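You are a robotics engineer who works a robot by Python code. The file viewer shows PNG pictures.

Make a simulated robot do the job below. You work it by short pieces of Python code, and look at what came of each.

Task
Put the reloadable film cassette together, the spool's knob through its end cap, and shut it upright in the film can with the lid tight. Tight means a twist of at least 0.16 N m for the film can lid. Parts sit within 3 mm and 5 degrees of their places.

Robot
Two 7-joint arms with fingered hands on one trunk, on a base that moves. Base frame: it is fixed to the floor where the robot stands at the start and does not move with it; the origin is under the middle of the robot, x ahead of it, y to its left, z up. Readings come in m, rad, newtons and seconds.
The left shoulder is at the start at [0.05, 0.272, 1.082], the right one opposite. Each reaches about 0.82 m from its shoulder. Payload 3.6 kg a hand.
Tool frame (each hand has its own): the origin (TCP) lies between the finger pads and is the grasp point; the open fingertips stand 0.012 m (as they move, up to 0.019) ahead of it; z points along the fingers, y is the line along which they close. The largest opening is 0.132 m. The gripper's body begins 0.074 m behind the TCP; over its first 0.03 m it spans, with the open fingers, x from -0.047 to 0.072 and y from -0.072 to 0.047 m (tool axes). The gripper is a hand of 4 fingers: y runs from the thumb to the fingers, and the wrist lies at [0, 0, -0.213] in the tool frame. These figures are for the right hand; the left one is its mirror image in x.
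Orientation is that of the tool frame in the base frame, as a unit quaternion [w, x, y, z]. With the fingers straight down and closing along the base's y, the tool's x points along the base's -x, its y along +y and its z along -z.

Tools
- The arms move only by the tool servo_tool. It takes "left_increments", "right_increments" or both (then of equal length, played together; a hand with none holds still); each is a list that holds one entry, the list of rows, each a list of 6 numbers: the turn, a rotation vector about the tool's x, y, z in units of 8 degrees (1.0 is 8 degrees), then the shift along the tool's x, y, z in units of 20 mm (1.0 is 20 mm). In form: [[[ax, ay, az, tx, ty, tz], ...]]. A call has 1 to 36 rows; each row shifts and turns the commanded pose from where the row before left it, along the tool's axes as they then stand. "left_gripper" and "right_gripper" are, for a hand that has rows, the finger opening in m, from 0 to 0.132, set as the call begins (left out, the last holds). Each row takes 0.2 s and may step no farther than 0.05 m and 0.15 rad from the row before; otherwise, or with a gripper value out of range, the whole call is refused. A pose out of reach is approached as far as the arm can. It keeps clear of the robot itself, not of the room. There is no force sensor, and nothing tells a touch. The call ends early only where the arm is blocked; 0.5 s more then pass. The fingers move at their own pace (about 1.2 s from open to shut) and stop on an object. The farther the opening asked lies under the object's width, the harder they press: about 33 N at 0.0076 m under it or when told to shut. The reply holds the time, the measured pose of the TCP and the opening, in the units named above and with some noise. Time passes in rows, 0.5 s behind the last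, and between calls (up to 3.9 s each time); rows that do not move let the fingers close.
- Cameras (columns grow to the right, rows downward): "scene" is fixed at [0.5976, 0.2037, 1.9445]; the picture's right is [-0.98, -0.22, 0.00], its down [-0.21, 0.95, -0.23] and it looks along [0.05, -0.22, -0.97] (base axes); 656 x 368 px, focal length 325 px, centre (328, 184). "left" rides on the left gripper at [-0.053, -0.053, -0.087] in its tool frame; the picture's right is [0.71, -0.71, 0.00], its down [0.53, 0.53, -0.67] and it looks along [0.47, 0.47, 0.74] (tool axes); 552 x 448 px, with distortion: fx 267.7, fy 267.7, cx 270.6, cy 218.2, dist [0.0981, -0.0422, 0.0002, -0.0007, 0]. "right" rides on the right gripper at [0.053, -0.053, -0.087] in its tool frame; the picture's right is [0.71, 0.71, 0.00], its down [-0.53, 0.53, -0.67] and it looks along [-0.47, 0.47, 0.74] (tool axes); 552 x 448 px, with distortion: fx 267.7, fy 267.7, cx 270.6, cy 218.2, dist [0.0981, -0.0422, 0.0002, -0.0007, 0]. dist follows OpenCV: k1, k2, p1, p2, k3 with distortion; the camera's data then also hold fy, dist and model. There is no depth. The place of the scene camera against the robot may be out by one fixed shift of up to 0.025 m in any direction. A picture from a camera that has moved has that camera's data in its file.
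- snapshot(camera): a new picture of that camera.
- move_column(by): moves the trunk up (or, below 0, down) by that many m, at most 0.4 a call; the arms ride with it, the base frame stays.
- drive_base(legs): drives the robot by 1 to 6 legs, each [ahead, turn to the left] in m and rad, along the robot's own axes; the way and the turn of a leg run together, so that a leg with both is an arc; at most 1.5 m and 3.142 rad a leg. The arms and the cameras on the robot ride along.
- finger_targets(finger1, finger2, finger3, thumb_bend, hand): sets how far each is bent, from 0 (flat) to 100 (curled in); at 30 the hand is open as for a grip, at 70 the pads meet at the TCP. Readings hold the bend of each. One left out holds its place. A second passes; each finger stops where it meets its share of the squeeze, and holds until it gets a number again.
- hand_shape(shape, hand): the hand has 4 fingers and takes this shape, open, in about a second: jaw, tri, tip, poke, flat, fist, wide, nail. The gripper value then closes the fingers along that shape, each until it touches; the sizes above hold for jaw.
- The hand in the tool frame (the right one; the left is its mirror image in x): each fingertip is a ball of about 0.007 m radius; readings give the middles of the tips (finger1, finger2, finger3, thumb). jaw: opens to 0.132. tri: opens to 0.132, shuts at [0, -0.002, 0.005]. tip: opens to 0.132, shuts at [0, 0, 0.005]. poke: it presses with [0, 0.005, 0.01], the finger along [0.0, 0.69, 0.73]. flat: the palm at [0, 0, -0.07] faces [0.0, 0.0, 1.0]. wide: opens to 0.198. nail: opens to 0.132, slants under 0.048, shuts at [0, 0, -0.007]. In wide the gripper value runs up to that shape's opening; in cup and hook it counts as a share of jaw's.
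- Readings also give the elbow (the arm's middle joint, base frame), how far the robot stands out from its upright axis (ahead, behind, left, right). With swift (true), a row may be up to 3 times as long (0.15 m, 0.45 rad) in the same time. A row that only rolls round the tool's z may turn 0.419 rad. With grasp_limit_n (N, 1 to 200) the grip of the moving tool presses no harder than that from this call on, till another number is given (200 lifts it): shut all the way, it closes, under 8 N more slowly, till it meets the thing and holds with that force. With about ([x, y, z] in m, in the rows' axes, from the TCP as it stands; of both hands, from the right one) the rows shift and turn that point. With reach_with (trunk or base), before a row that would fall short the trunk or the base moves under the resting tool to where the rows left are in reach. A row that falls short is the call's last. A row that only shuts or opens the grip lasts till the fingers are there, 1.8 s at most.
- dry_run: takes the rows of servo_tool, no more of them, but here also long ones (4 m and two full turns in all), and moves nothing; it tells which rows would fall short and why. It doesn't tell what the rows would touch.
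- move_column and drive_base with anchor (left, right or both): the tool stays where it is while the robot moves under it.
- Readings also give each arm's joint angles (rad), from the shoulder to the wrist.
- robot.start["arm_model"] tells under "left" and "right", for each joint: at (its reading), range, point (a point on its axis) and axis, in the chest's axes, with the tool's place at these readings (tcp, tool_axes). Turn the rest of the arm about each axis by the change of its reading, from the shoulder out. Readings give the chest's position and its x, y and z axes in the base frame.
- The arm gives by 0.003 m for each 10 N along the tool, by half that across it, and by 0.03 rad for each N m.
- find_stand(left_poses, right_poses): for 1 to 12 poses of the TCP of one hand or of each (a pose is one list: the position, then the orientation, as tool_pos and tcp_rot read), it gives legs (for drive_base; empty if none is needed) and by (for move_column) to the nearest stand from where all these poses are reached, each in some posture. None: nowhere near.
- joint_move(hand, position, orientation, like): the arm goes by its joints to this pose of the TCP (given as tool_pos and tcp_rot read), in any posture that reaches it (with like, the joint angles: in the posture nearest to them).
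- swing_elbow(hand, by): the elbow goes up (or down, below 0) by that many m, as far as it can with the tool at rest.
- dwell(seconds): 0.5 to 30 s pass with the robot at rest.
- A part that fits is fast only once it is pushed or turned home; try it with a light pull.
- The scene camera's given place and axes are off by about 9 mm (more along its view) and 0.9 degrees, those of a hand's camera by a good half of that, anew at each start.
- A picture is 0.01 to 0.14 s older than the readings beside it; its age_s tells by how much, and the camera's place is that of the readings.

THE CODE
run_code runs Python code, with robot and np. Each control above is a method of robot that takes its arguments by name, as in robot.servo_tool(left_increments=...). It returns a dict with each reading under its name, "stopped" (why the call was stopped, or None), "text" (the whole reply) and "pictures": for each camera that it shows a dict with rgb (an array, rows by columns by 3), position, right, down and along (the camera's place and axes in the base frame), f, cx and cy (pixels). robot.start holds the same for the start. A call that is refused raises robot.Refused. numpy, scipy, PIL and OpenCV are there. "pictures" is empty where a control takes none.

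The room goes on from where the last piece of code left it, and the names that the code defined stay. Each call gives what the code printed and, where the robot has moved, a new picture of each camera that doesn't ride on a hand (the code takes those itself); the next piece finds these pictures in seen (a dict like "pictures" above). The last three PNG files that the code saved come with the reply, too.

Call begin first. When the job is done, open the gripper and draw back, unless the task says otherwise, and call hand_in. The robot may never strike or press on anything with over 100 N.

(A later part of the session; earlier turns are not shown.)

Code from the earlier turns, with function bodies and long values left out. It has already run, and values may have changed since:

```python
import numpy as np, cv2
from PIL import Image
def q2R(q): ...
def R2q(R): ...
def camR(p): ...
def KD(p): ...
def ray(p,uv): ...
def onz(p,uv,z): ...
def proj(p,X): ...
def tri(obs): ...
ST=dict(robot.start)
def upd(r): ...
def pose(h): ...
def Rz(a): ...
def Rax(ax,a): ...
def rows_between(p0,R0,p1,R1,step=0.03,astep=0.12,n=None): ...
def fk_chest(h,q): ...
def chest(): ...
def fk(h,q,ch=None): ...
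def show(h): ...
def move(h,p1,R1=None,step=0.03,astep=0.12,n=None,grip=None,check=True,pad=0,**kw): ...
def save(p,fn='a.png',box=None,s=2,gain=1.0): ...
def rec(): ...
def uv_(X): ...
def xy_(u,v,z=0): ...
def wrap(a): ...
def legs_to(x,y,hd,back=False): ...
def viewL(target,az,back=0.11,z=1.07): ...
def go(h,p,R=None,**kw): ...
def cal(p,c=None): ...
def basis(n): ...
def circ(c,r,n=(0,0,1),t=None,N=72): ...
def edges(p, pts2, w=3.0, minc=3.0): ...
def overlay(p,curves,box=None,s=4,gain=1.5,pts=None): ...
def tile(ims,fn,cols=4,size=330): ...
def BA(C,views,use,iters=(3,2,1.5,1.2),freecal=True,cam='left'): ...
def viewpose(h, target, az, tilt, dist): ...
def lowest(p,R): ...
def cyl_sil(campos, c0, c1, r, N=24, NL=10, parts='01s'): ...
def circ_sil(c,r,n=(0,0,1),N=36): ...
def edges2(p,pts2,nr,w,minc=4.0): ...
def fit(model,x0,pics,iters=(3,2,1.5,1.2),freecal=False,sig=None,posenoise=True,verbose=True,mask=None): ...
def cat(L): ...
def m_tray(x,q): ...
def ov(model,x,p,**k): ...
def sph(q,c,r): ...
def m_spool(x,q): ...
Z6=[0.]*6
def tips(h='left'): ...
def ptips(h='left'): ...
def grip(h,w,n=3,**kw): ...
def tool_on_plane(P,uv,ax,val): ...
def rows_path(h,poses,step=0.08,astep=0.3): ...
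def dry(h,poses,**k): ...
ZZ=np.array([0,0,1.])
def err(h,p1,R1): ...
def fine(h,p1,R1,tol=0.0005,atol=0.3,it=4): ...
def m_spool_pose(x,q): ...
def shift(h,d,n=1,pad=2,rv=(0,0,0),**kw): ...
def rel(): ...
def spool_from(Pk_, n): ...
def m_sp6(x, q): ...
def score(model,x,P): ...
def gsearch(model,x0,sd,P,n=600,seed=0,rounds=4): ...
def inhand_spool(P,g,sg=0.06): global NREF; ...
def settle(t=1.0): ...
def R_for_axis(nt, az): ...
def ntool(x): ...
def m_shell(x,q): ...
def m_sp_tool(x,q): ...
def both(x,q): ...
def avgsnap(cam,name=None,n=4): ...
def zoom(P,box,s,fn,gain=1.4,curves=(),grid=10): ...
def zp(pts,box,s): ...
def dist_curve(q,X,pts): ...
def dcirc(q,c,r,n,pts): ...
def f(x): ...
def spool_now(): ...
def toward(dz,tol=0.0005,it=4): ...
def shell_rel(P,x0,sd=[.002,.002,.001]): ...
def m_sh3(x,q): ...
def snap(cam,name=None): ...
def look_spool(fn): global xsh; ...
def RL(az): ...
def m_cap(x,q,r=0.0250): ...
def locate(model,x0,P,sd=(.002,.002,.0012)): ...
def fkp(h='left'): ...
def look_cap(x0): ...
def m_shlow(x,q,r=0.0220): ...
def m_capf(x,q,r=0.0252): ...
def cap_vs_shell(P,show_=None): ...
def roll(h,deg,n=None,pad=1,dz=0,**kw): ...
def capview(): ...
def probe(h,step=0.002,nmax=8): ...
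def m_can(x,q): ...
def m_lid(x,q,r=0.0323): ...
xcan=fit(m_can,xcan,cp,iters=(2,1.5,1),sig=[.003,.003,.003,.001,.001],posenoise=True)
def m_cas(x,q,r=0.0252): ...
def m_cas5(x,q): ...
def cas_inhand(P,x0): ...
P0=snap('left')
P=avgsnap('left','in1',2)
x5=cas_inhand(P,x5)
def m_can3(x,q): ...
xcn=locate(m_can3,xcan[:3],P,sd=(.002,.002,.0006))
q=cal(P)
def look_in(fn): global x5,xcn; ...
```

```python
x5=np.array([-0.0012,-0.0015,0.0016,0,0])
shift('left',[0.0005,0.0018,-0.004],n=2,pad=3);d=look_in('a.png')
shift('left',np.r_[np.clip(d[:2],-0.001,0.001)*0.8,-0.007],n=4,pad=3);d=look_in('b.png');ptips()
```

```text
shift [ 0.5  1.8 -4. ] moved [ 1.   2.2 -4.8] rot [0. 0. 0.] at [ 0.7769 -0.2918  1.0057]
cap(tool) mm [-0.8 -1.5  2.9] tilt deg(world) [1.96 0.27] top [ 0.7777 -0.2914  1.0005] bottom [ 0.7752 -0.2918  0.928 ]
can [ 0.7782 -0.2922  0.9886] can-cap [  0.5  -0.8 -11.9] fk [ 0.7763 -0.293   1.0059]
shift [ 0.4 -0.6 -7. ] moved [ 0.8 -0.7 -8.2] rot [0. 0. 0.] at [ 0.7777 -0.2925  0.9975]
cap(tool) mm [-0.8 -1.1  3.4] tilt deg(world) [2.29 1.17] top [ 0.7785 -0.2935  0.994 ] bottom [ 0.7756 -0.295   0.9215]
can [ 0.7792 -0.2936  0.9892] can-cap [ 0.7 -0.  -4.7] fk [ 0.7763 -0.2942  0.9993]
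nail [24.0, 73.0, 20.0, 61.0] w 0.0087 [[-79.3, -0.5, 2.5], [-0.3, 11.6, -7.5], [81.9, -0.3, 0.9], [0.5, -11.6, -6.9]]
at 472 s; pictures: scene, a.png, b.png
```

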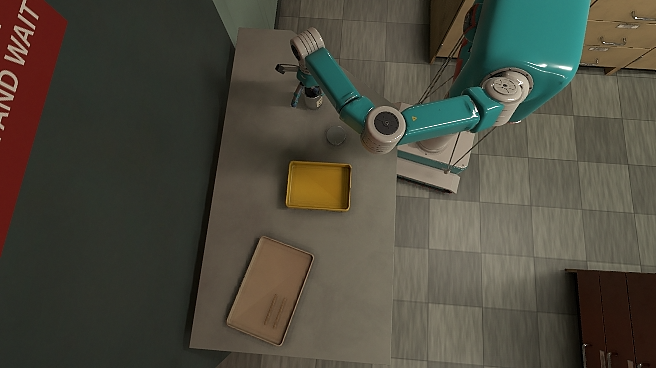

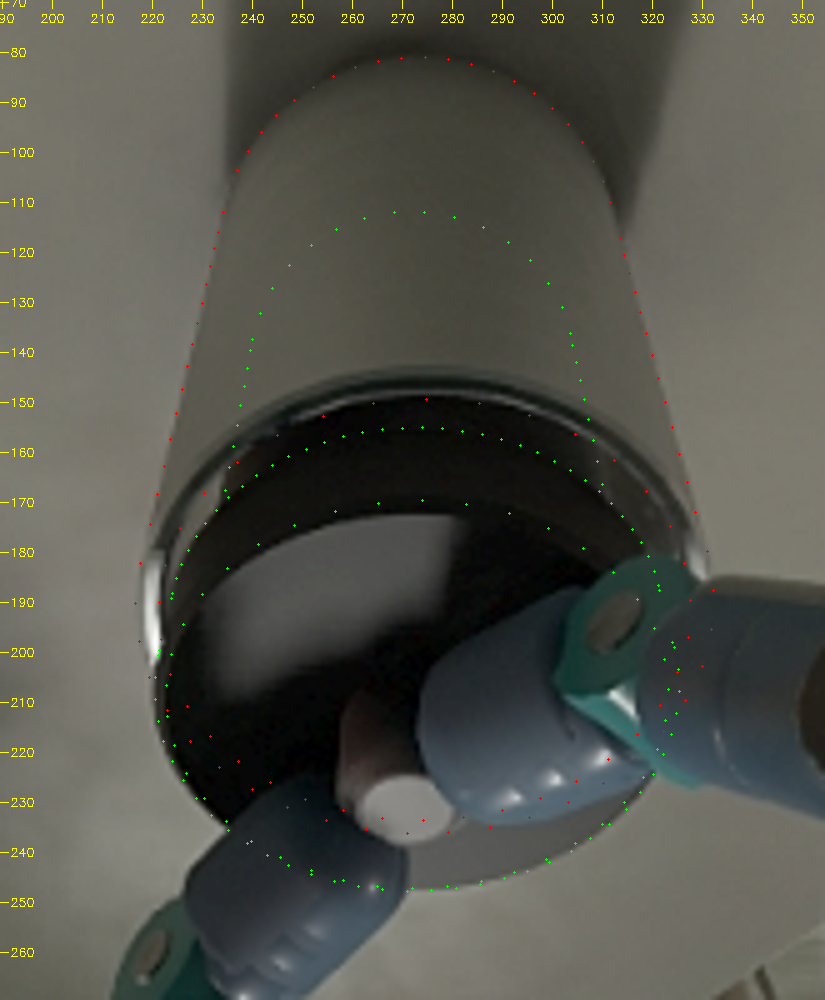

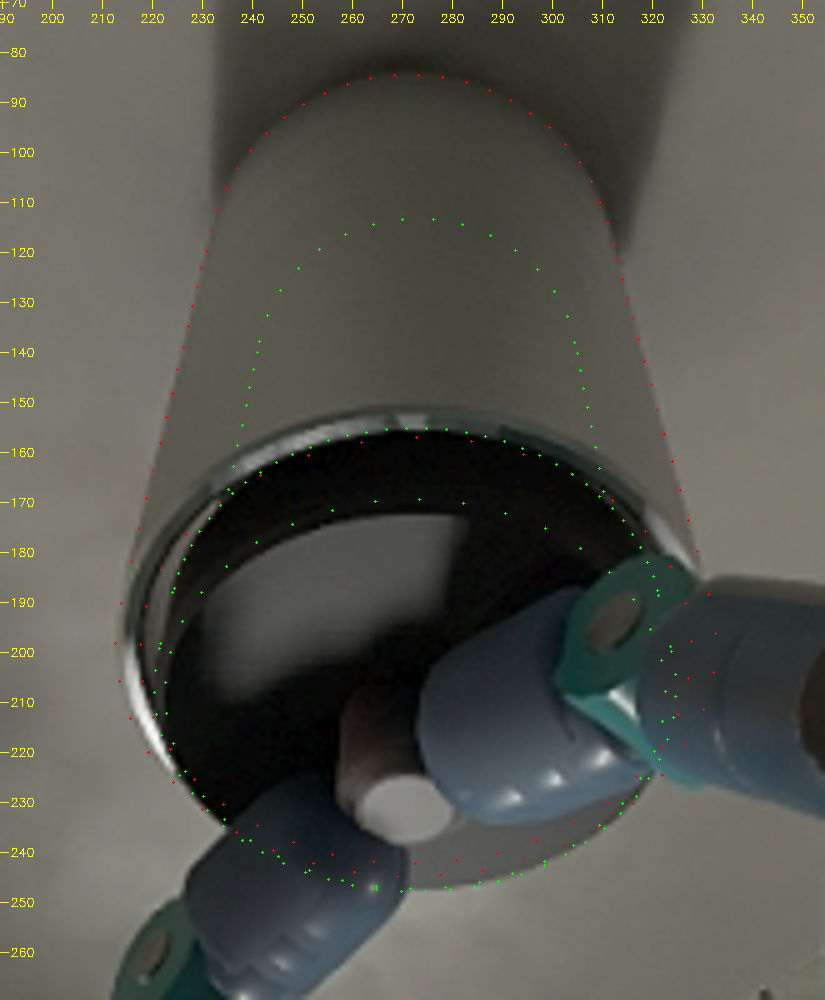

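```python
shift('left',[0.0003,0.0003,-0.006],n=3,pad=3)
lag=probe('left',0.0015,8);ptips()
x5=np.array([-0.0012,-0.0015,0.0016,0,0])
P=snap('left');zoom(P,(190,70,355,270),5,'a.png')
```

```text
shift [ 0.3  0.3 -6. ] moved [-0.8  0.3 -6. ] rot [0. 0. 0.] at [ 0.777  -0.2921  0.9917]
0 fk z 0.9916 read 0.9898 lag mm -1.0
1 fk z 0.9909 read 0.9883 lag mm -0.2
2 fk z 0.9893 read 0.9866 lag mm -0.2
3 fk z 0.988 read 0.986 lag mm -0.0
4 fk z 0.987 read 0.984 lag mm 0.5
5 fk z 0.9855 read 0.9829 lag mm 0.4
6 fk z 0.9857 read 0.9827 lag mm 2.2
7 fk z 0.9845 read 0.9825 lag mm 2.4
nail [24.0, 73.0, 20.0, 62.0] w 0.0087 [[-79.3, -0.5, 2.5], [0.0, 10.7, -7.3], [81.9, -0.3, 0.9], [0.6, -9.8, -7.7]]
at 482 s; pictures: scene, a.png
```

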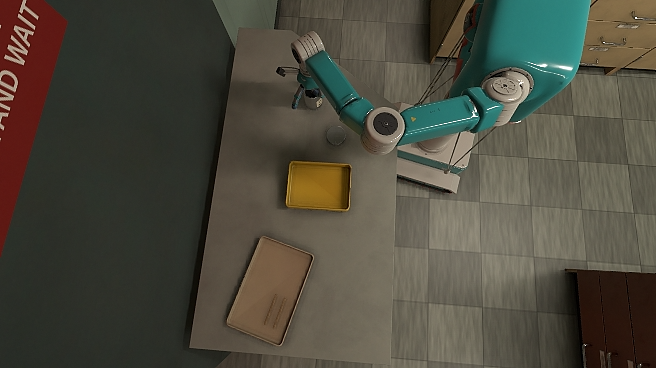

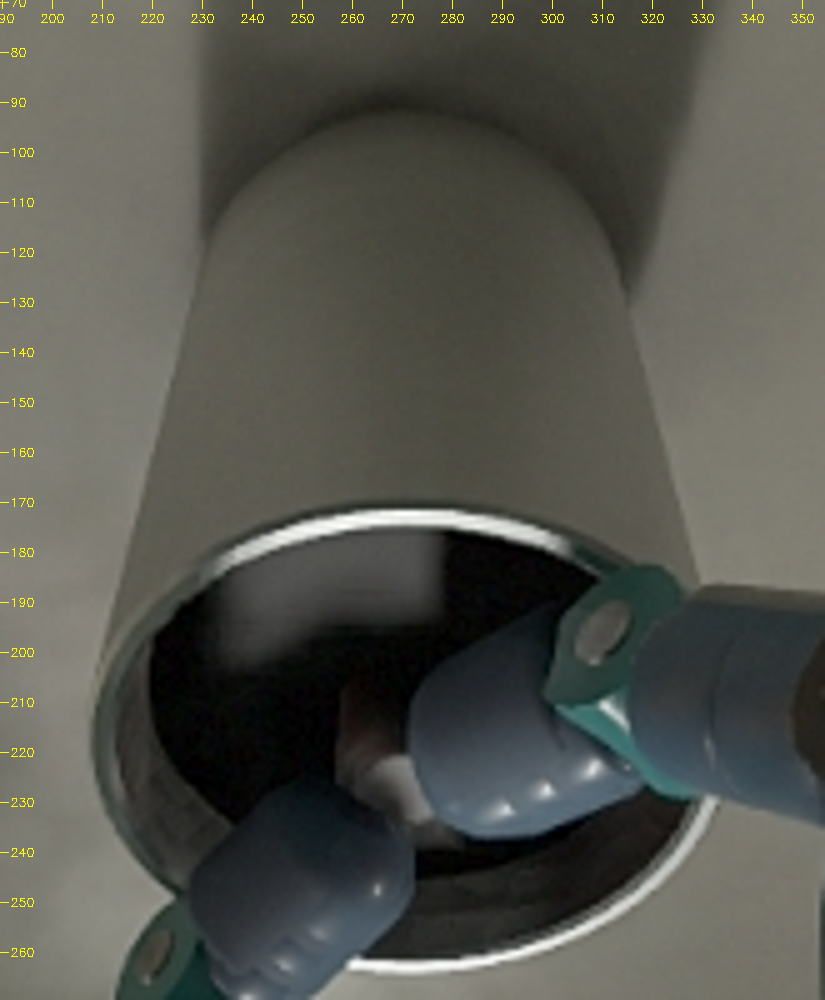

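```python
shift('left',[0,0,0.0025],pad=1)
grip('left',0.017,n=6)
shift('left',[0,0,0.04],n=6,pad=2);ptips()
grip('left',0.132,n=1,grasp_limit_n=200);upd(robot.hand_shape(shape='jaw',hand='left'))
Pa=avgsnap('left','ci1',3)
roll('left',90);settle(0.5);Pb=avgsnap('left','ci2',3)
tile([overlay(p_,[],box=[195,80,350,240],s=4,gain=1.8) for p_ in(Pa,Pb)],'a.png',cols=2,size=700)
```

```text
shift [0.  0.  2.5] moved [-0.3 -0.1  0.1] rot [ 0.05  0.15 -0.1 ] at [ 0.777  -0.2932  0.9826]
nail [24.0, 71.0, 20.0, 59.0] w 0.0169 [[-79.3, -0.5, 2.5], [-0.3, 13.8, -8.0], [81.9, -0.3, 0.9], [-0.1, -14.2, -8.2]]
shift [ 0.  0. 40.] moved [ 0.6  1.  39.7] rot [0. 0. 0.] at [ 0.778  -0.2928  1.0227]
nail [5.0, 71.0, 6.0, 58.0] w 0.0169 [[-96.2, 0.1, -8.3], [-0.1, 15.1, -7.0], [94.0, 0.0, -8.2], [-0.5, -14.8, -6.6]]
nail [5.0, 30.0, 6.0, 30.0] w 0.1319 [[-96.2, 0.1, -8.3], [-0.1, 73.4, 4.6], [94.0, 0.0, -8.2], [0.6, -73.0, 4.9]]
at 494 s; pictures: scene, a.png
```

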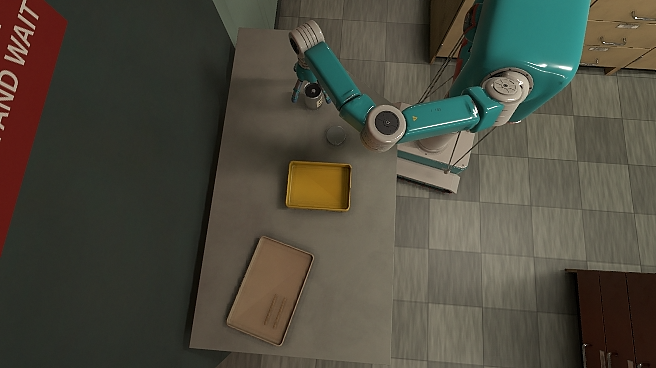

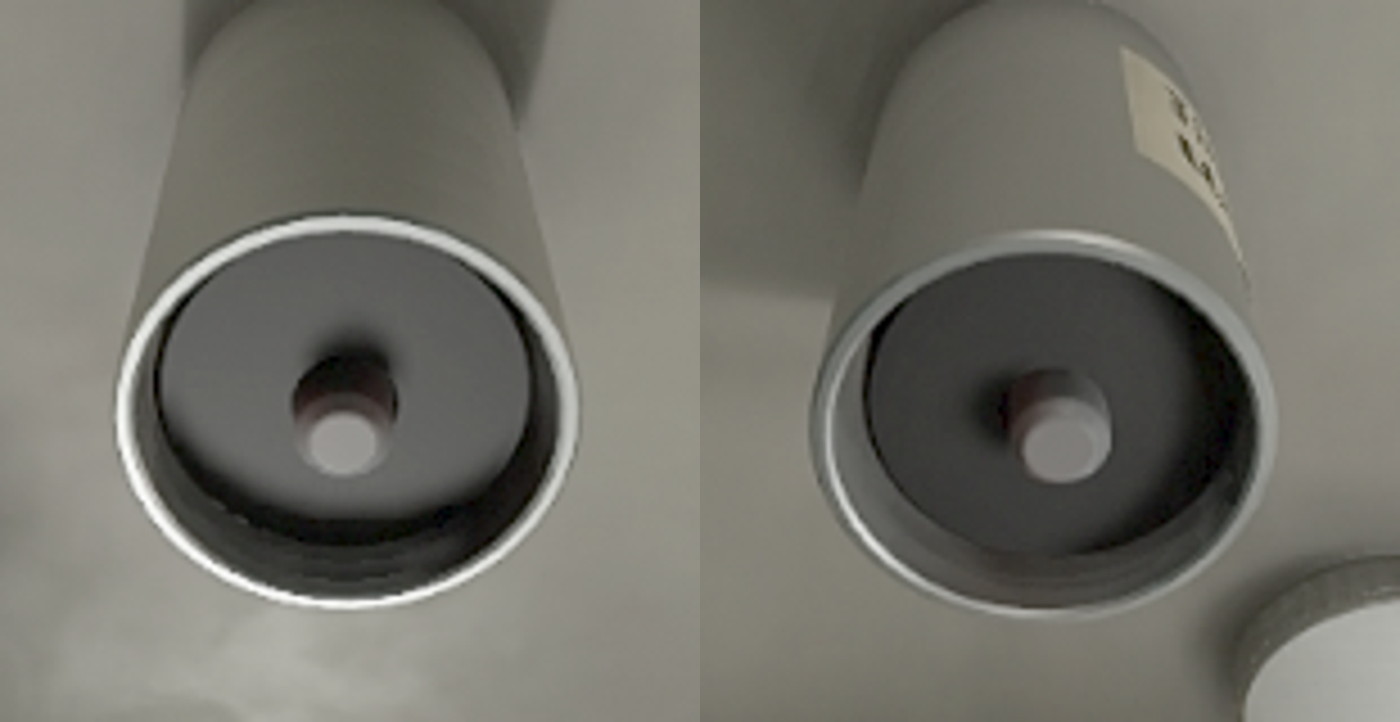

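```python
def m_in(x,q):
    c=q['position'];t=np.arctan2(*(c-x[3:6])[[1,0]])+np.linspace(1.4,2*np.pi-1.4,36);e=np.c_[np.cos(t),np.sin(t),0*t]
    return cat([m_can3(x[:3],q),(x[3:6]+0.0248*e,np.c_[-e[:,1],e[:,0],0*t]),circ_sil(x[6:9],0.0042,N=20)])
x0=np.r_[xcan[:3],xcan[0]-0.0012,xcan[1],0.977,xcan[0]-0.0018,xcan[1],0.985]
for p_ in(Pa,Pb): print(locate(m_can3,xcan[:3],p_,sd=(.002,.002,.0004)))
X,res=tri([(cal(Pa),(195+343/4.516-.5,80+441/4.516-.5)),(cal(Pb),(195+(1061-700)/4.516-.5,80+447/4.516-.5))]);print('knob top',X,res,(X-xcan[:3])*1000)
go('left',[0.74,-0.25,1.05],RL(200),step=0.02,grip=0.085)
LID=np.array([0.6800,-0.1868,0.9166])
go('left',[LID[0],LID[1],1.04],RL(235),step=0.02)
go('left',[LID[0],LID[1],0.945],RL(235),step=0.015);settle(0.5);show('left');ptips()
P=avgsnap('left','l2',2);xl=locate(m_lid,LID,P,sd=(.002,.002,.0007));print(xl,(xl-P['tp'])*1000,P['tp'],P['tp_read'],P['fk'])
Image.fromarray(ov(m_lid,xl,P,box=[0,0,552,448],s=2)).save('b.png')
```

```text
[ 0.7785 -0.2928  0.9875]
[ 0.7778 -0.2919  0.9861]
knob top [ 0.7764 -0.2923  0.9854] [array([-0.6,  0.8]), array([-0.7, -0.8])] [-2.3719 -0.157  -2.4272]
left at [ 0.7375 -0.2492  1.0511] err mm [-2.5  0.8  1.1] deg [-0.19 -0.12  0.09] w 0.0846
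left at [ 0.6819 -0.1863  1.0388] err mm [ 1.9  0.5 -1.2] deg [-0.26  0.22 -0.51] w 0.0846
left at [ 0.6796 -0.1889  0.9442] err mm [-0.4 -2.1 -0.8] deg [ 0.41 -0.05  0.07] w 0.0846
left p [ 0.6794 -0.1887  0.9443] z [ 0.0008  0.0072 -1.    ] y [-0.9846 -0.1748 -0.002 ] w 0.0846 q [ 1.292  1.436 -1.295  1.868 -1.471  1.41   0.97 ]
jaw [44.0, 44.0, 45.0, 45.0] w 0.0846 [[-48.8, 0.5, 5.3], [-0.5, 49.3, 5.5], [49.1, -0.2, 5.1], [-0.2, -49.3, 6.0]]
[ 0.6781 -0.1872  0.916 ] [ -0.3332  -0.0495 -30.1366] [ 0.6784 -0.1872  0.9461] [ 0.6795 -0.1886  0.9445] [ 0.6782 -0.1882  0.9476]
at 503 s; pictures: scene, b.png
```

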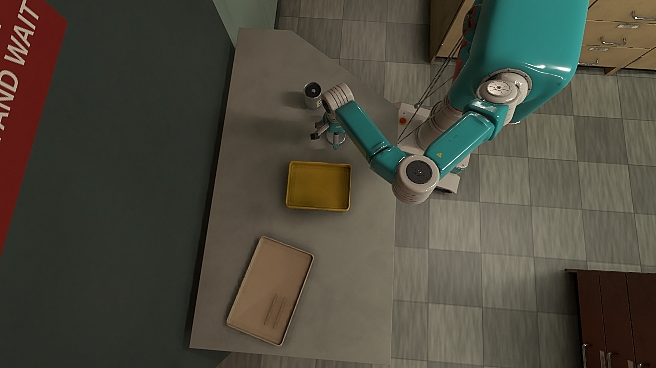

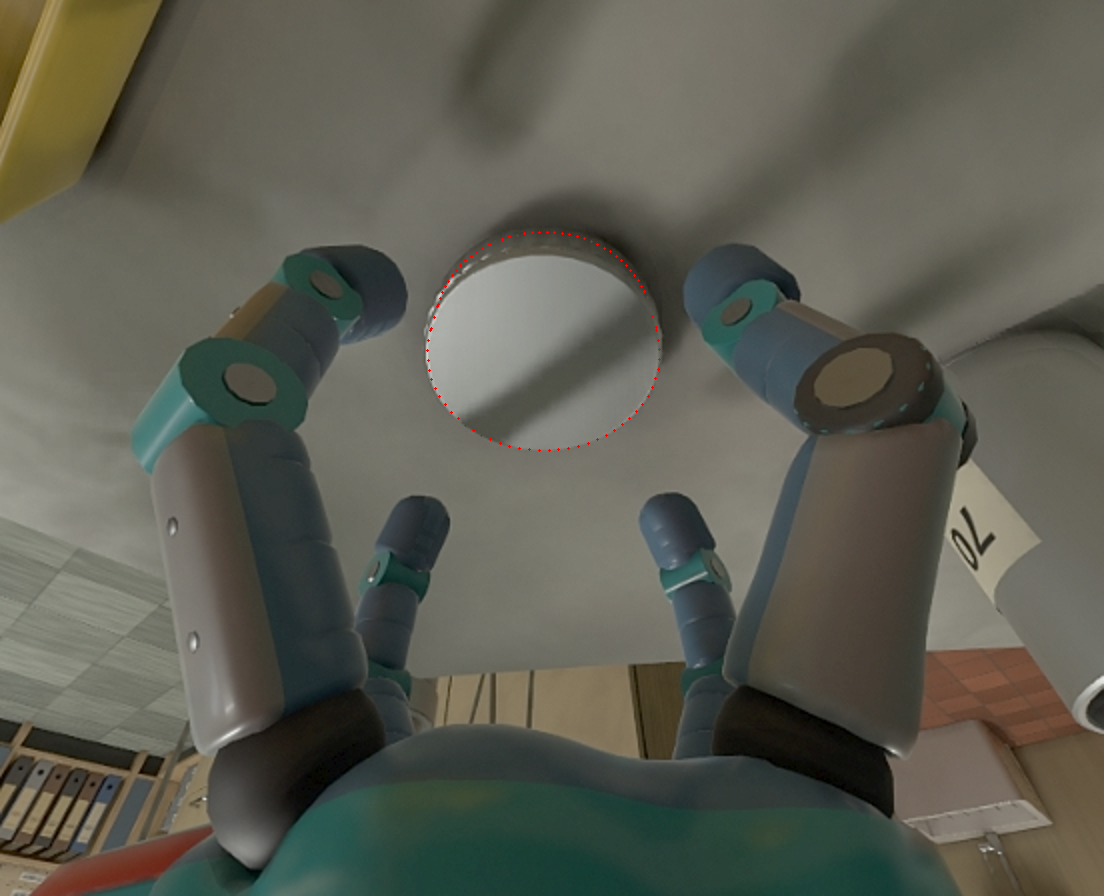

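```python
grip('left',0.08,n=2)
shift('left',[0.0002,0.0005,-0.0288],n=6,pad=4,rv=(-0.35,0,0));settle(0.5);show('left')
P=snap('left');xl=locate(m_lid,LID,P,sd=(.002,.002,.0007));print((xl-P['tp'])*1000,P['tp'],P['fk'])
ims=[ov(m_lid,xl,P,box=[160,100,390,310],s=3)]
grip('left',0.045,n=8,grasp_limit_n=20);settle(0.5)
shift('left',[0,0,0.03],n=4,pad=3);settle(0.5);ptips()
P=snap('left');ims.append(overlay(P,[],box=[160,100,390,310],s=3))
tile(ims,'a.png',cols=2,size=690)
```

```text
jaw [46.0, 46.0, 46.0, 46.0] w 0.0798 [[-46.1, -0.7, 4.7], [0.0, 46.6, 4.9], [46.7, 0.3, 5.7], [-0.2, -47.5, 5.9]]
shift [  0.2   0.5 -28.8] moved [ -1.   -0.2 -28.5] rot [-0.72 -0.15  0.4 ] at [ 0.6785 -0.1888  0.9159]
left p [ 0.6785 -0.1888  0.9159] z [ 0.0033 -0.0054 -1.    ] y [-0.9834 -0.1816 -0.0023] w 0.0798 q [ 1.237  1.417 -1.312  1.861 -1.511  1.349  0.979]
[0.8801 2.1676 1.2106] [ 0.6792 -0.1882  0.9169] [ 0.6777 -0.1873  0.9185]
jaw [52.0, 52.0, 53.0, 52.0] w 0.0594 [[-35.9, 0.4, 4.7], [0.1, 35.9, 5.1], [35.3, 0.6, 4.5], [-0.6, -35.5, 4.2]]
shift [ 0.  0. 30.] moved [-0.2  0.7 32.8] rot [0. 0. 0.] at [ 0.6783 -0.1881  0.9486]
jaw [52.0, 52.0, 53.0, 52.0] w 0.0594 [[-35.9, 0.4, 4.7], [0.1, 35.9, 5.1], [35.3, 0.6, 4.5], [-0.6, -35.5, 4.2]]
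at 511 s; pictures: scene, a.png
```

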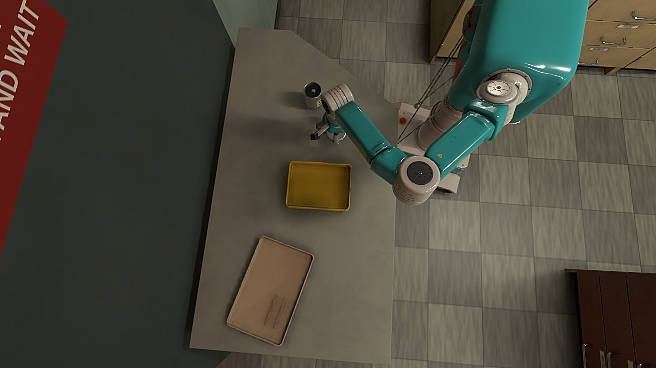

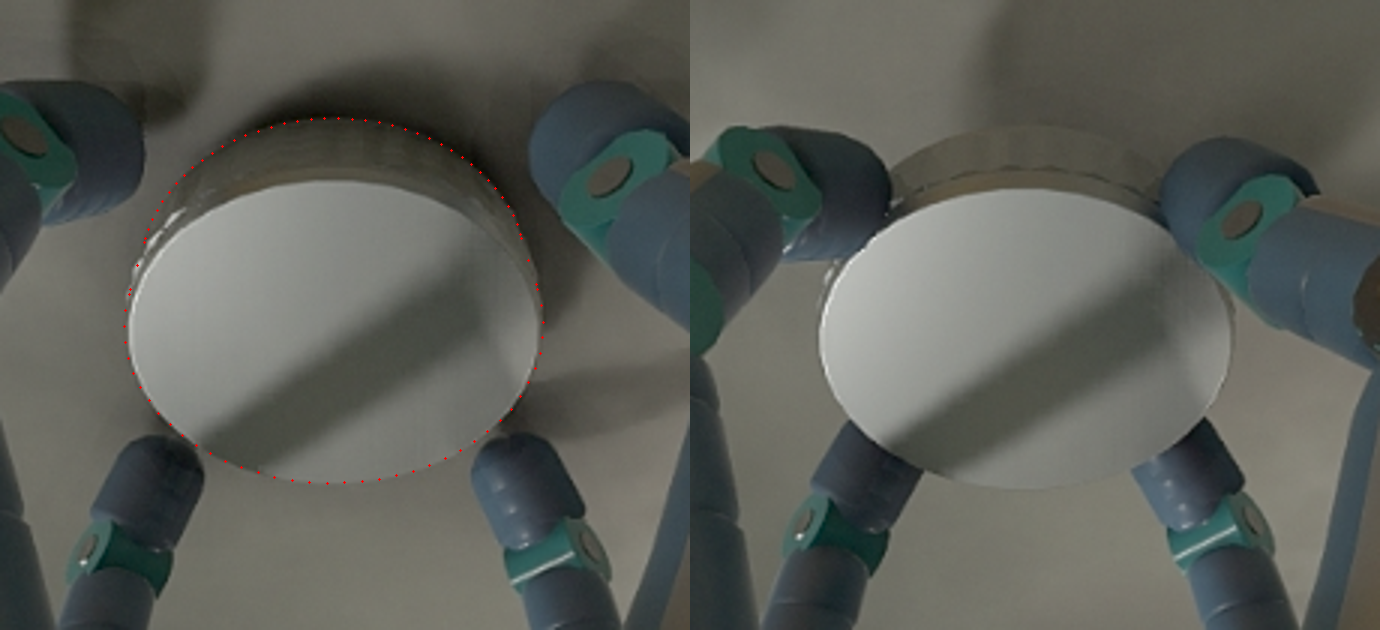

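```python
shift('left',[0,0,0.085],n=6,pad=0)
CANp=np.array([0.7785,-0.2923,0.9875])
go('left',[CANp[0],CANp[1],1.03],RL(300),step=0.02)
go('left',[CANp[0],CANp[1],1.018],RL(340),step=0.02);settle(0.5);show('left')
def yaw_of(R): return np.degrees(np.arctan2(-R[1,0],-R[0,0]))
def yaws(h='left'): return yaw_of(pose(h)[1]),yaw_of(fk(h,ST[h+'_joint angles'])[1])
def w180(a): return (a+180)%360-180
def m_canlow(x,q):
    c=q['position']
    return cat([cyl_sil(c,x-[0,0,0.0855],x-[0,0,0.02],0.0293,parts='0s',NL=20,N=24)])
y0=yaws();cum=0;LV=[]
for i in range(10):
    P=snap('left');LV.append(P)
    y=yaws();print(cum,'lag read/fk/cam',np.round([w180(y[0]-y0[0]+cum),w180(y[1]-y0[1]+cum),w180(yaw_of(P['tR'])-y0[0]+cum)],2),'fk',P['fk'],'z',P['tR'][:2,2],'q7',ST['left_joint angles'][6])
    if i<9: roll('left',30,pad=4);cum+=30
tile([overlay(p_,[proj(cal(p_),m_canlow(CANp,cal(p_))[0])],box=[180,60,365,280],s=2) for p_ in LV],'a.png',cols=5,size=320)
```

```text
shift [ 0.  0. 85.] moved [ 1.6 -0.2 82.2] rot [0. 0. 0.] at [ 0.68   -0.1883  1.0307]
left at [ 0.7768 -0.2942  1.0316] err mm [-1.7 -1.9  1.6] deg [ 0.03  0.23 -0.29] w 0.0597
left at [ 0.7779 -0.2905  1.0159] err mm [-0.6  1.8 -2.1] deg [ 0.31  0.19 -0.18] w 0.0597
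left p [ 0.7787 -0.2898  1.0159] z [-0.0009  0.0039 -1.    ] y [ 0.418  -0.9084 -0.0039] w 0.0597 q [ 1.599  1.026 -1.381  1.368 -1.374  1.576  2.761]
0 lag read/fk/cam [ 0.    0.   -0.07] fk [ 0.777  -0.2902  1.0188] z [-0.0021  0.0048] q7 2.761
30 lag read/fk/cam [0.48 0.53 0.37] fk [ 0.7773 -0.2901  1.0191] z [0.0009 0.0053] q7 2.25
60 lag read/fk/cam [0.6  0.41 0.48] fk [ 0.778  -0.2914  1.0193] z [-0.0008  0.0035] q7 1.726
90 lag read/fk/cam [0.61 0.66 0.56] fk [ 0.7777 -0.2909  1.0195] z [-0.0005  0.0048] q7 1.208
120 lag read/fk/cam [0.35 0.32 0.35] fk [ 0.7771 -0.2904  1.0194] z [-0.0014  0.0067] q7 0.681
150 lag read/fk/cam [0.32 0.47 0.31] fk [ 0.7788 -0.2896  1.0192] z [0.0008 0.0051] q7 0.161
180 lag read/fk/cam [0.36 0.39 0.47] fk [ 0.7795 -0.291   1.0184] z [-0.0017  0.0051] q7 -0.363
210 lag read/fk/cam [0.36 0.48 0.36] fk [ 0.7787 -0.2911  1.0188] z [0.001  0.0071] q7 -0.88
240 lag read/fk/cam [0.38 0.49 0.37] fk [ 0.7789 -0.2902  1.0178] z [0.0023 0.0047] q7 -1.405
270 lag read/fk/cam [0.45 0.5  0.49] fk [ 0.7787 -0.2899  1.0189] z [0.0017 0.0042] q7 -1.927
at 533 s; pictures: scene, a.png
```

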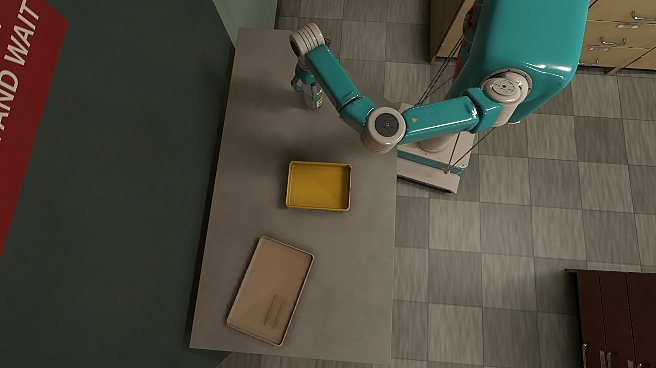

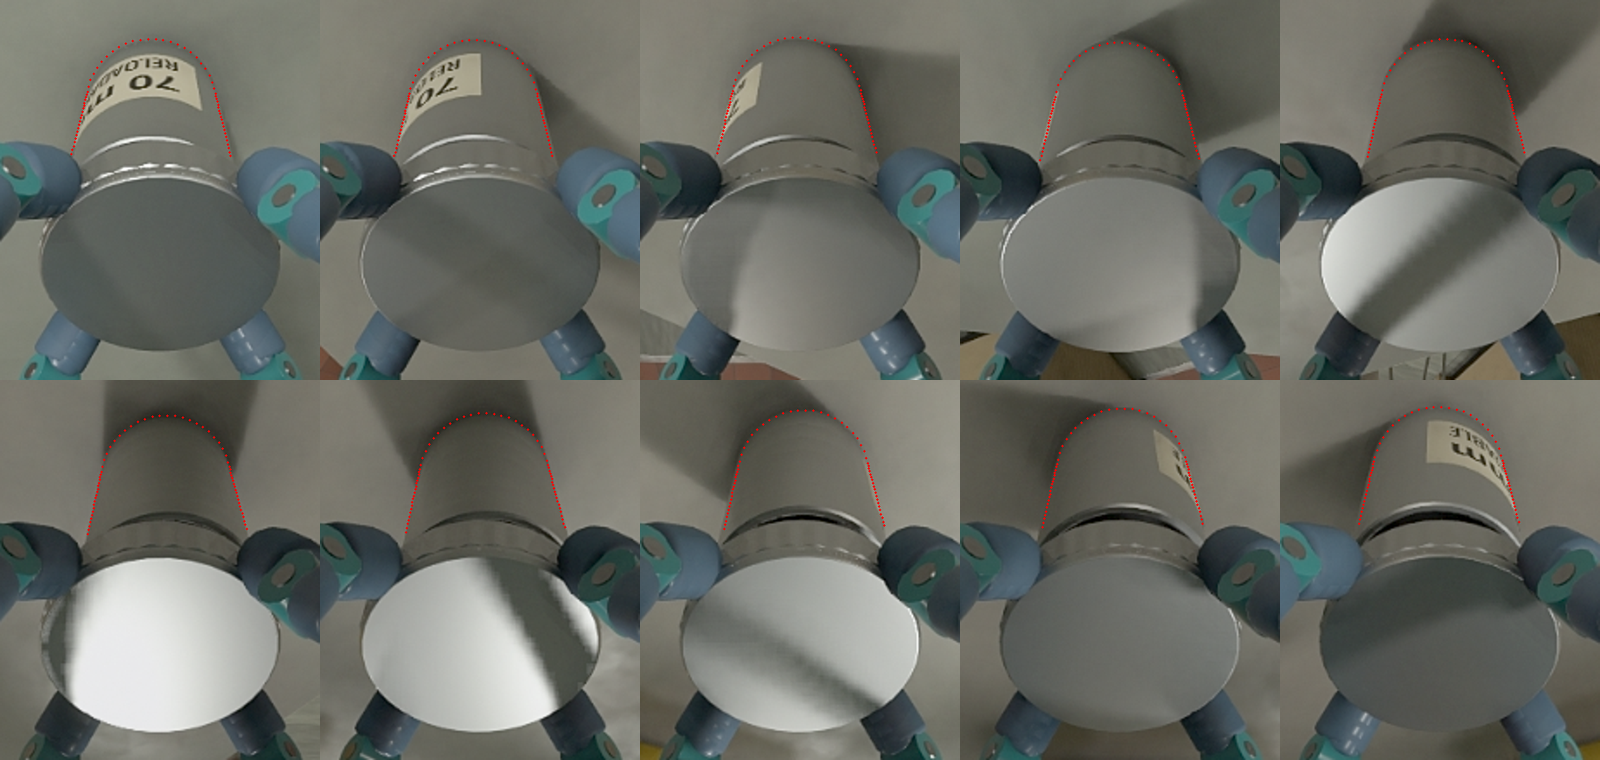

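```python
def m_lidtop(x,q,r=0.0316):
    return circ_sil(q['tp']+q['tR']@x[:3],x[3],-q['tR'][:,2],N=60)
xlt,s=gsearch(m_lidtop,[0,0,0.001,0.0315],[.001,.001,.001,.0004],LV[3:8],n=200,rounds=3)
xlt=fit(m_lidtop,xlt,LV,iters=(1.2,1),posenoise=False,sig=[.002,.002,.001,.001])
A=[];b=[]
for P in LV:
    x=fit(m_canlow,CANp,[P],iters=(2.5,1.5,1),posenoise=False,sig=[.003,.003,.0003],verbose=False)
    d=x-P['tp'];lat=camR(P)[:,0].copy();lat[2]=0;lat/=np.linalg.norm(lat);rad=np.cross(ZZ,lat)
    print(x,np.round(d*1000,1),'lat',round(d@lat*1000,2),'rad',round(d@rad*1000,2));A.append([lat[0],lat[1],1]);b.append(d@lat)
sol=np.linalg.lstsq(np.array(A),np.array(b),rcond=None)[0];print('can-axis xy, lateral bias (mm)',sol*1000,np.round((np.array(A)@sol-b)*1000,2))
```

```text
x [ 0.0008  0.0006 -0.      0.0323] cal [] rms 0.283 n 486
[ 0.7788 -0.2917  0.9875] [  0.6  -2.4 -28.2] lat -2.02 rad -1.35
[ 0.7788 -0.2914  0.9875] [  0.2  -1.6 -28.7] lat -0.9 rad -1.36
[ 0.7783 -0.293   0.9875] [ -0.8  -1.6 -28.8] lat -1.03 rad -1.4
[ 0.7789 -0.2914  0.9875] [ -0.2  -1.3 -27.8] lat 0.22 rad -1.34
[ 0.7785 -0.2918  0.9875] [ -0.   -2.5 -30.1] lat 1.93 rad -1.66
[ 0.7779 -0.2923  0.9876] [ -0.6  -2.8 -28.9] lat 2.63 rad -1.04
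[ 0.7778 -0.2925  0.9876] [ -1.6  -2.1 -29.3] lat 2.55 rad -0.77
[ 0.7791 -0.2912  0.9875] [ -0.1  -0.7 -28.5] lat 0.49 rad 0.5
[ 0.779  -0.2919  0.9875] [ -0.4  -1.4 -28.5] lat 0.62 rad 1.27
[ 0.7792 -0.2928  0.9875] [  0.1  -2.1 -30. ] lat -0.8 rad 1.99
can-axis xy, lateral bias (mm) [-0.0121 -2.2346 -0.0211] [-0.1  -0.57  0.6   0.51 -0.25 -0.45 -0.47  0.94 -0.24  0.03]
at 533 s; pictures: none, as the robot has not moved
```

```python
shift('left',[0,-0.0022,0],pad=1,rv=(-0.17,0,0))
roll('left',-282,pad=2);roll('left',4,pad=4);show('left')
pR,RR=viewpose('right',[CANp[0],CANp[1],0.965],42,32,0.29);print(pR,lowest(pR,RR))
show('right')
dry('right',[(pR+[-0.08,-0.08,0.1],RR),(pR,RR)],step=0.03,astep=0.12)
```

```text
shift [ 0.  -2.2  0. ] moved [-0.4 -2.9  1.1] rot [0. 0. 0.] at [ 0.7776 -0.2925  1.0176]
left p [ 0.7798 -0.2936  1.0167] z [-0.0006  0.0019 -1.    ] y [ 0.5461 -0.8377 -0.0019] w 0.06 q [ 1.593  1.014 -1.374  1.358 -1.379  1.578  2.908]
[ 0.6529 -0.4054  1.0112] 0.9710575703511792
right p [ 0.5055 -0.8127  1.2804] z [ 0.0001  0.002  -1.    ] y [0.0939 0.9956 0.002 ] w 0.1318 q [ 2.145  1.295 -1.171  1.792  2.334 -2.007 -0.38 ]
[13, 19] every row is in reach
right fingertips at the last pose, as now bent (base frame): [[0.588, -0.394, 0.979], [0.652, -0.336, 1.033], [0.72, -0.412, 1.033], [0.656, -0.47, 0.979]]
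at 540 s; pictures: scene
```

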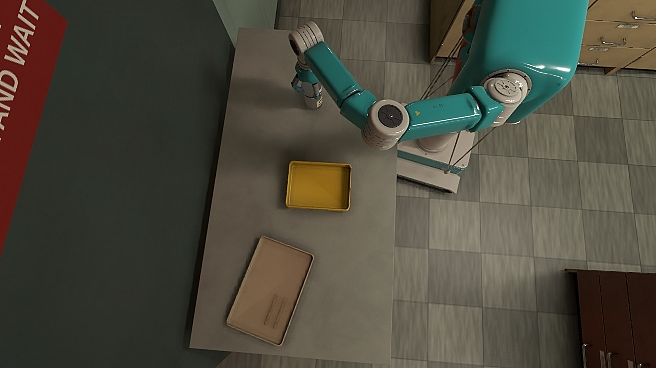

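```python
pR,RR=viewpose('right',[CANp[0],CANp[1],0.965],42,32,0.305)
go('right',pR+[-0.08,-0.08,0.1],RR);go('right',pR,RR,step=0.02);settle();show('right')
P=avgsnap('right','o1',2);save(P,'a.png',gain=1.3)
```

```text
right at [ 0.5599 -0.4901  1.114 ] err mm [-2.3  4.9 -1.4] deg [0.03 0.21 0.07] w 0.1318
right at [ 0.6434 -0.4205  1.0179] err mm [ 1.2 -5.5  2.5] deg [ 0.13 -0.12  0.02] w 0.1318
right p [ 0.643  -0.42    1.0176] z [ 0.3955  0.3567 -0.8464] y [-0.0287  0.9259  0.3768] w 0.1318 q [ 1.957  0.297 -1.534  1.621  1.405 -0.946  0.264]
at 547 s; pictures: scene, a.png
```

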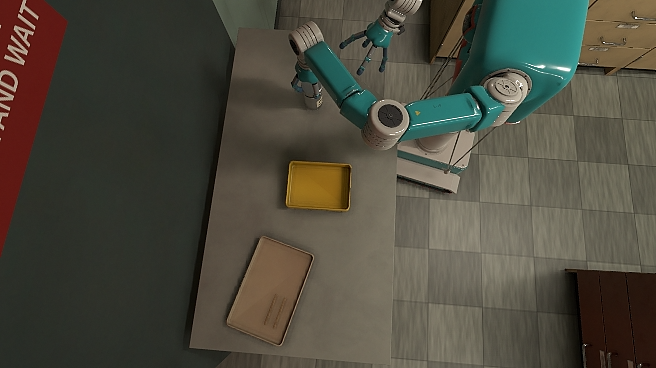

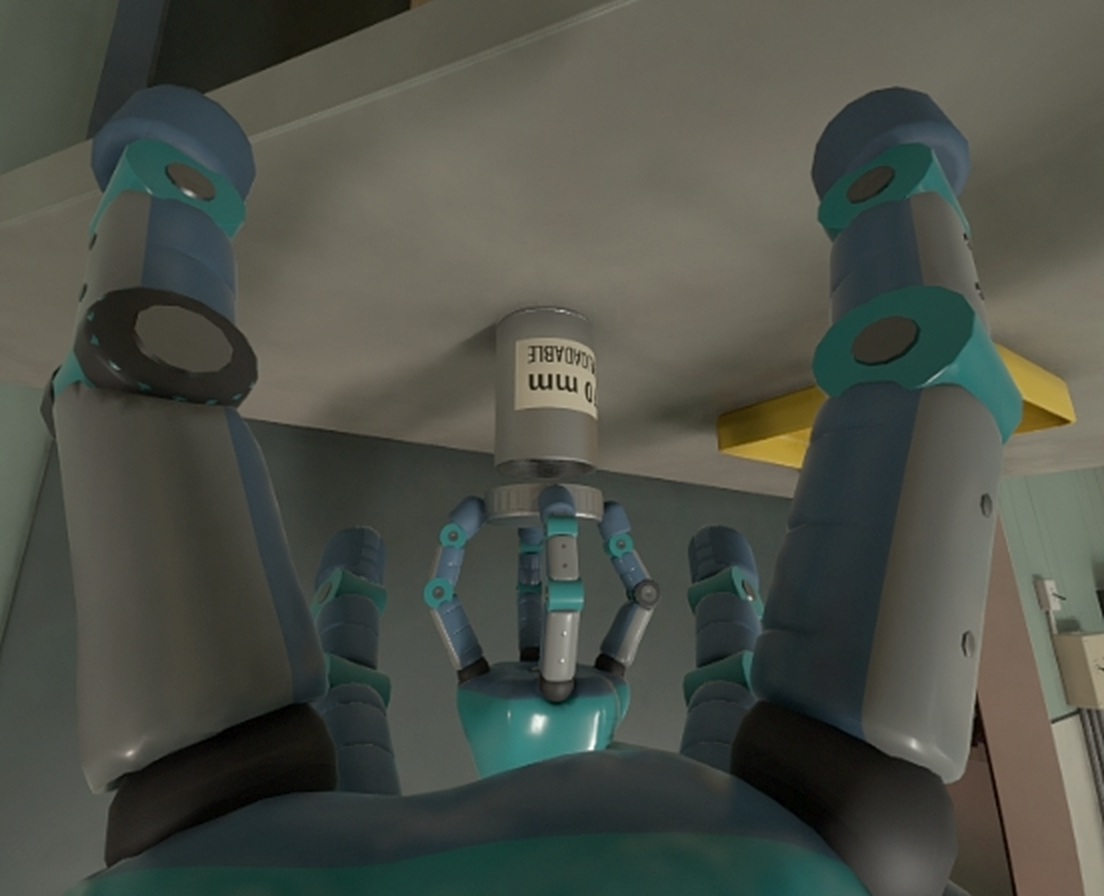

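```python
def side(P=None,s=6):
    P=P or snap('right');return overlay(P,[],box=[205,140,345,290],s=s,gain=1.4)[::-1,::-1].copy()
def lid_off():
    P=avgsnap('left',None,2)
    x=fit(m_canlow,CANp,[P],iters=(2.5,1.5,1),posenoise=False,sig=[.003,.003,.0003],verbose=False)
    d=x-(P['tp']+P['tR']@[0.0002,0.0002,0.001]);print('can-lid',np.round(d*1000,1),'fk',P['fk'],'z',P['tR'][:2,2]);return d,P
shift('left',[0,0,-0.0105],n=3,pad=3);d,P=lid_off()
tile([side(),overlay(P,[proj(cal(P),m_canlow(CANp,cal(P))[0])],box=[180,70,365,270],s=4)],'a.png',cols=2,size=750)
```

```text
shift [  0.    0.  -10.5] moved [ -0.5   1.5 -10.4] rot [0. 0. 0.] at [ 0.7794 -0.292   1.0068]
can-lid [ -0.5   0.7 -19.8] fk [ 0.7782 -0.2927  1.0101] z [-0.0015  0.0008]
at 550 s; pictures: scene, a.png
```

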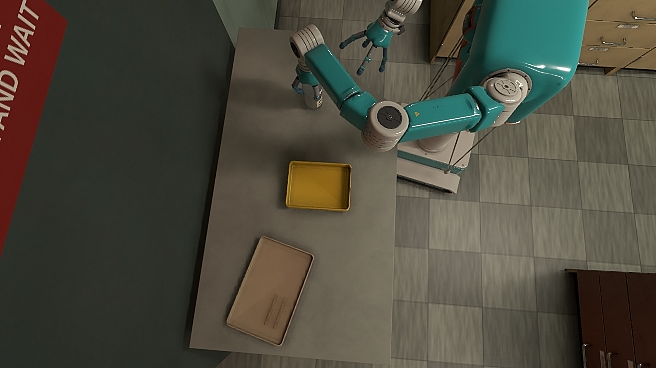

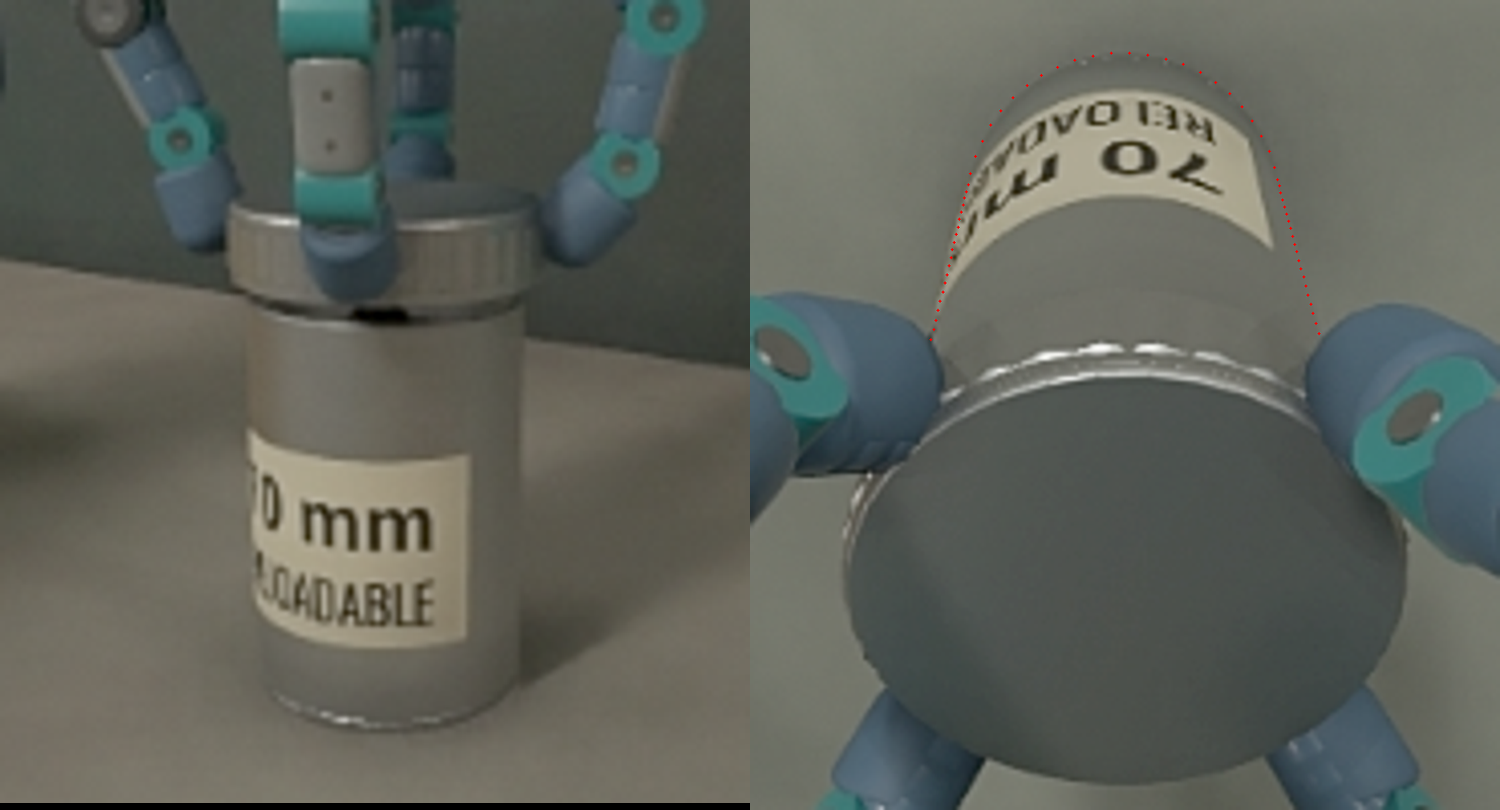

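```python
shift('left',[-0.0003,0.0006,-0.004],n=2,pad=3);d,P=lid_off();ims=[side()]
lag=probe('left',0.0015,10);ptips();d,P=lid_off();ims.append(side())
tile(ims,'a.png',cols=2,size=750)
```

```text
shift [-0.3  0.6 -4. ] moved [ 0.8  2.  -4.2] rot [0. 0. 0.] at [ 0.7802 -0.29    1.0026]
can-lid [ -0.5  -0.8 -14.5] fk [ 0.7786 -0.2907  1.0052] z [-0.0008  0.0021]
0 fk z 1.0041 read 1.0028 lag mm 0.3
1 fk z 1.0021 read 1.0008 lag mm -0.1
2 fk z 1.0004 read 0.9979 lag mm -0.4
3 fk z 0.9999 read 0.9966 lag mm 0.6
4 fk z 0.9969 read 0.9948 lag mm -0.9
5 fk z 0.9964 read 0.9946 lag mm 0.1
6 fk z 0.9966 read 0.9944 lag mm 1.9
7 fk z 0.996 read 0.994 lag mm 2.7
jaw [52.0, 53.0, 53.0, 52.0] w 0.06 [[-35.9, 0.4, 4.7], [0.0, 35.7, 5.1], [35.3, 0.6, 4.5], [-0.6, -35.5, 4.2]]
can-lid [-0.7 -0.1 -5.7] fk [ 0.7786 -0.292   0.996 ] z [-0.0015  0.    ]
at 565 s; pictures: scene, a.png
```

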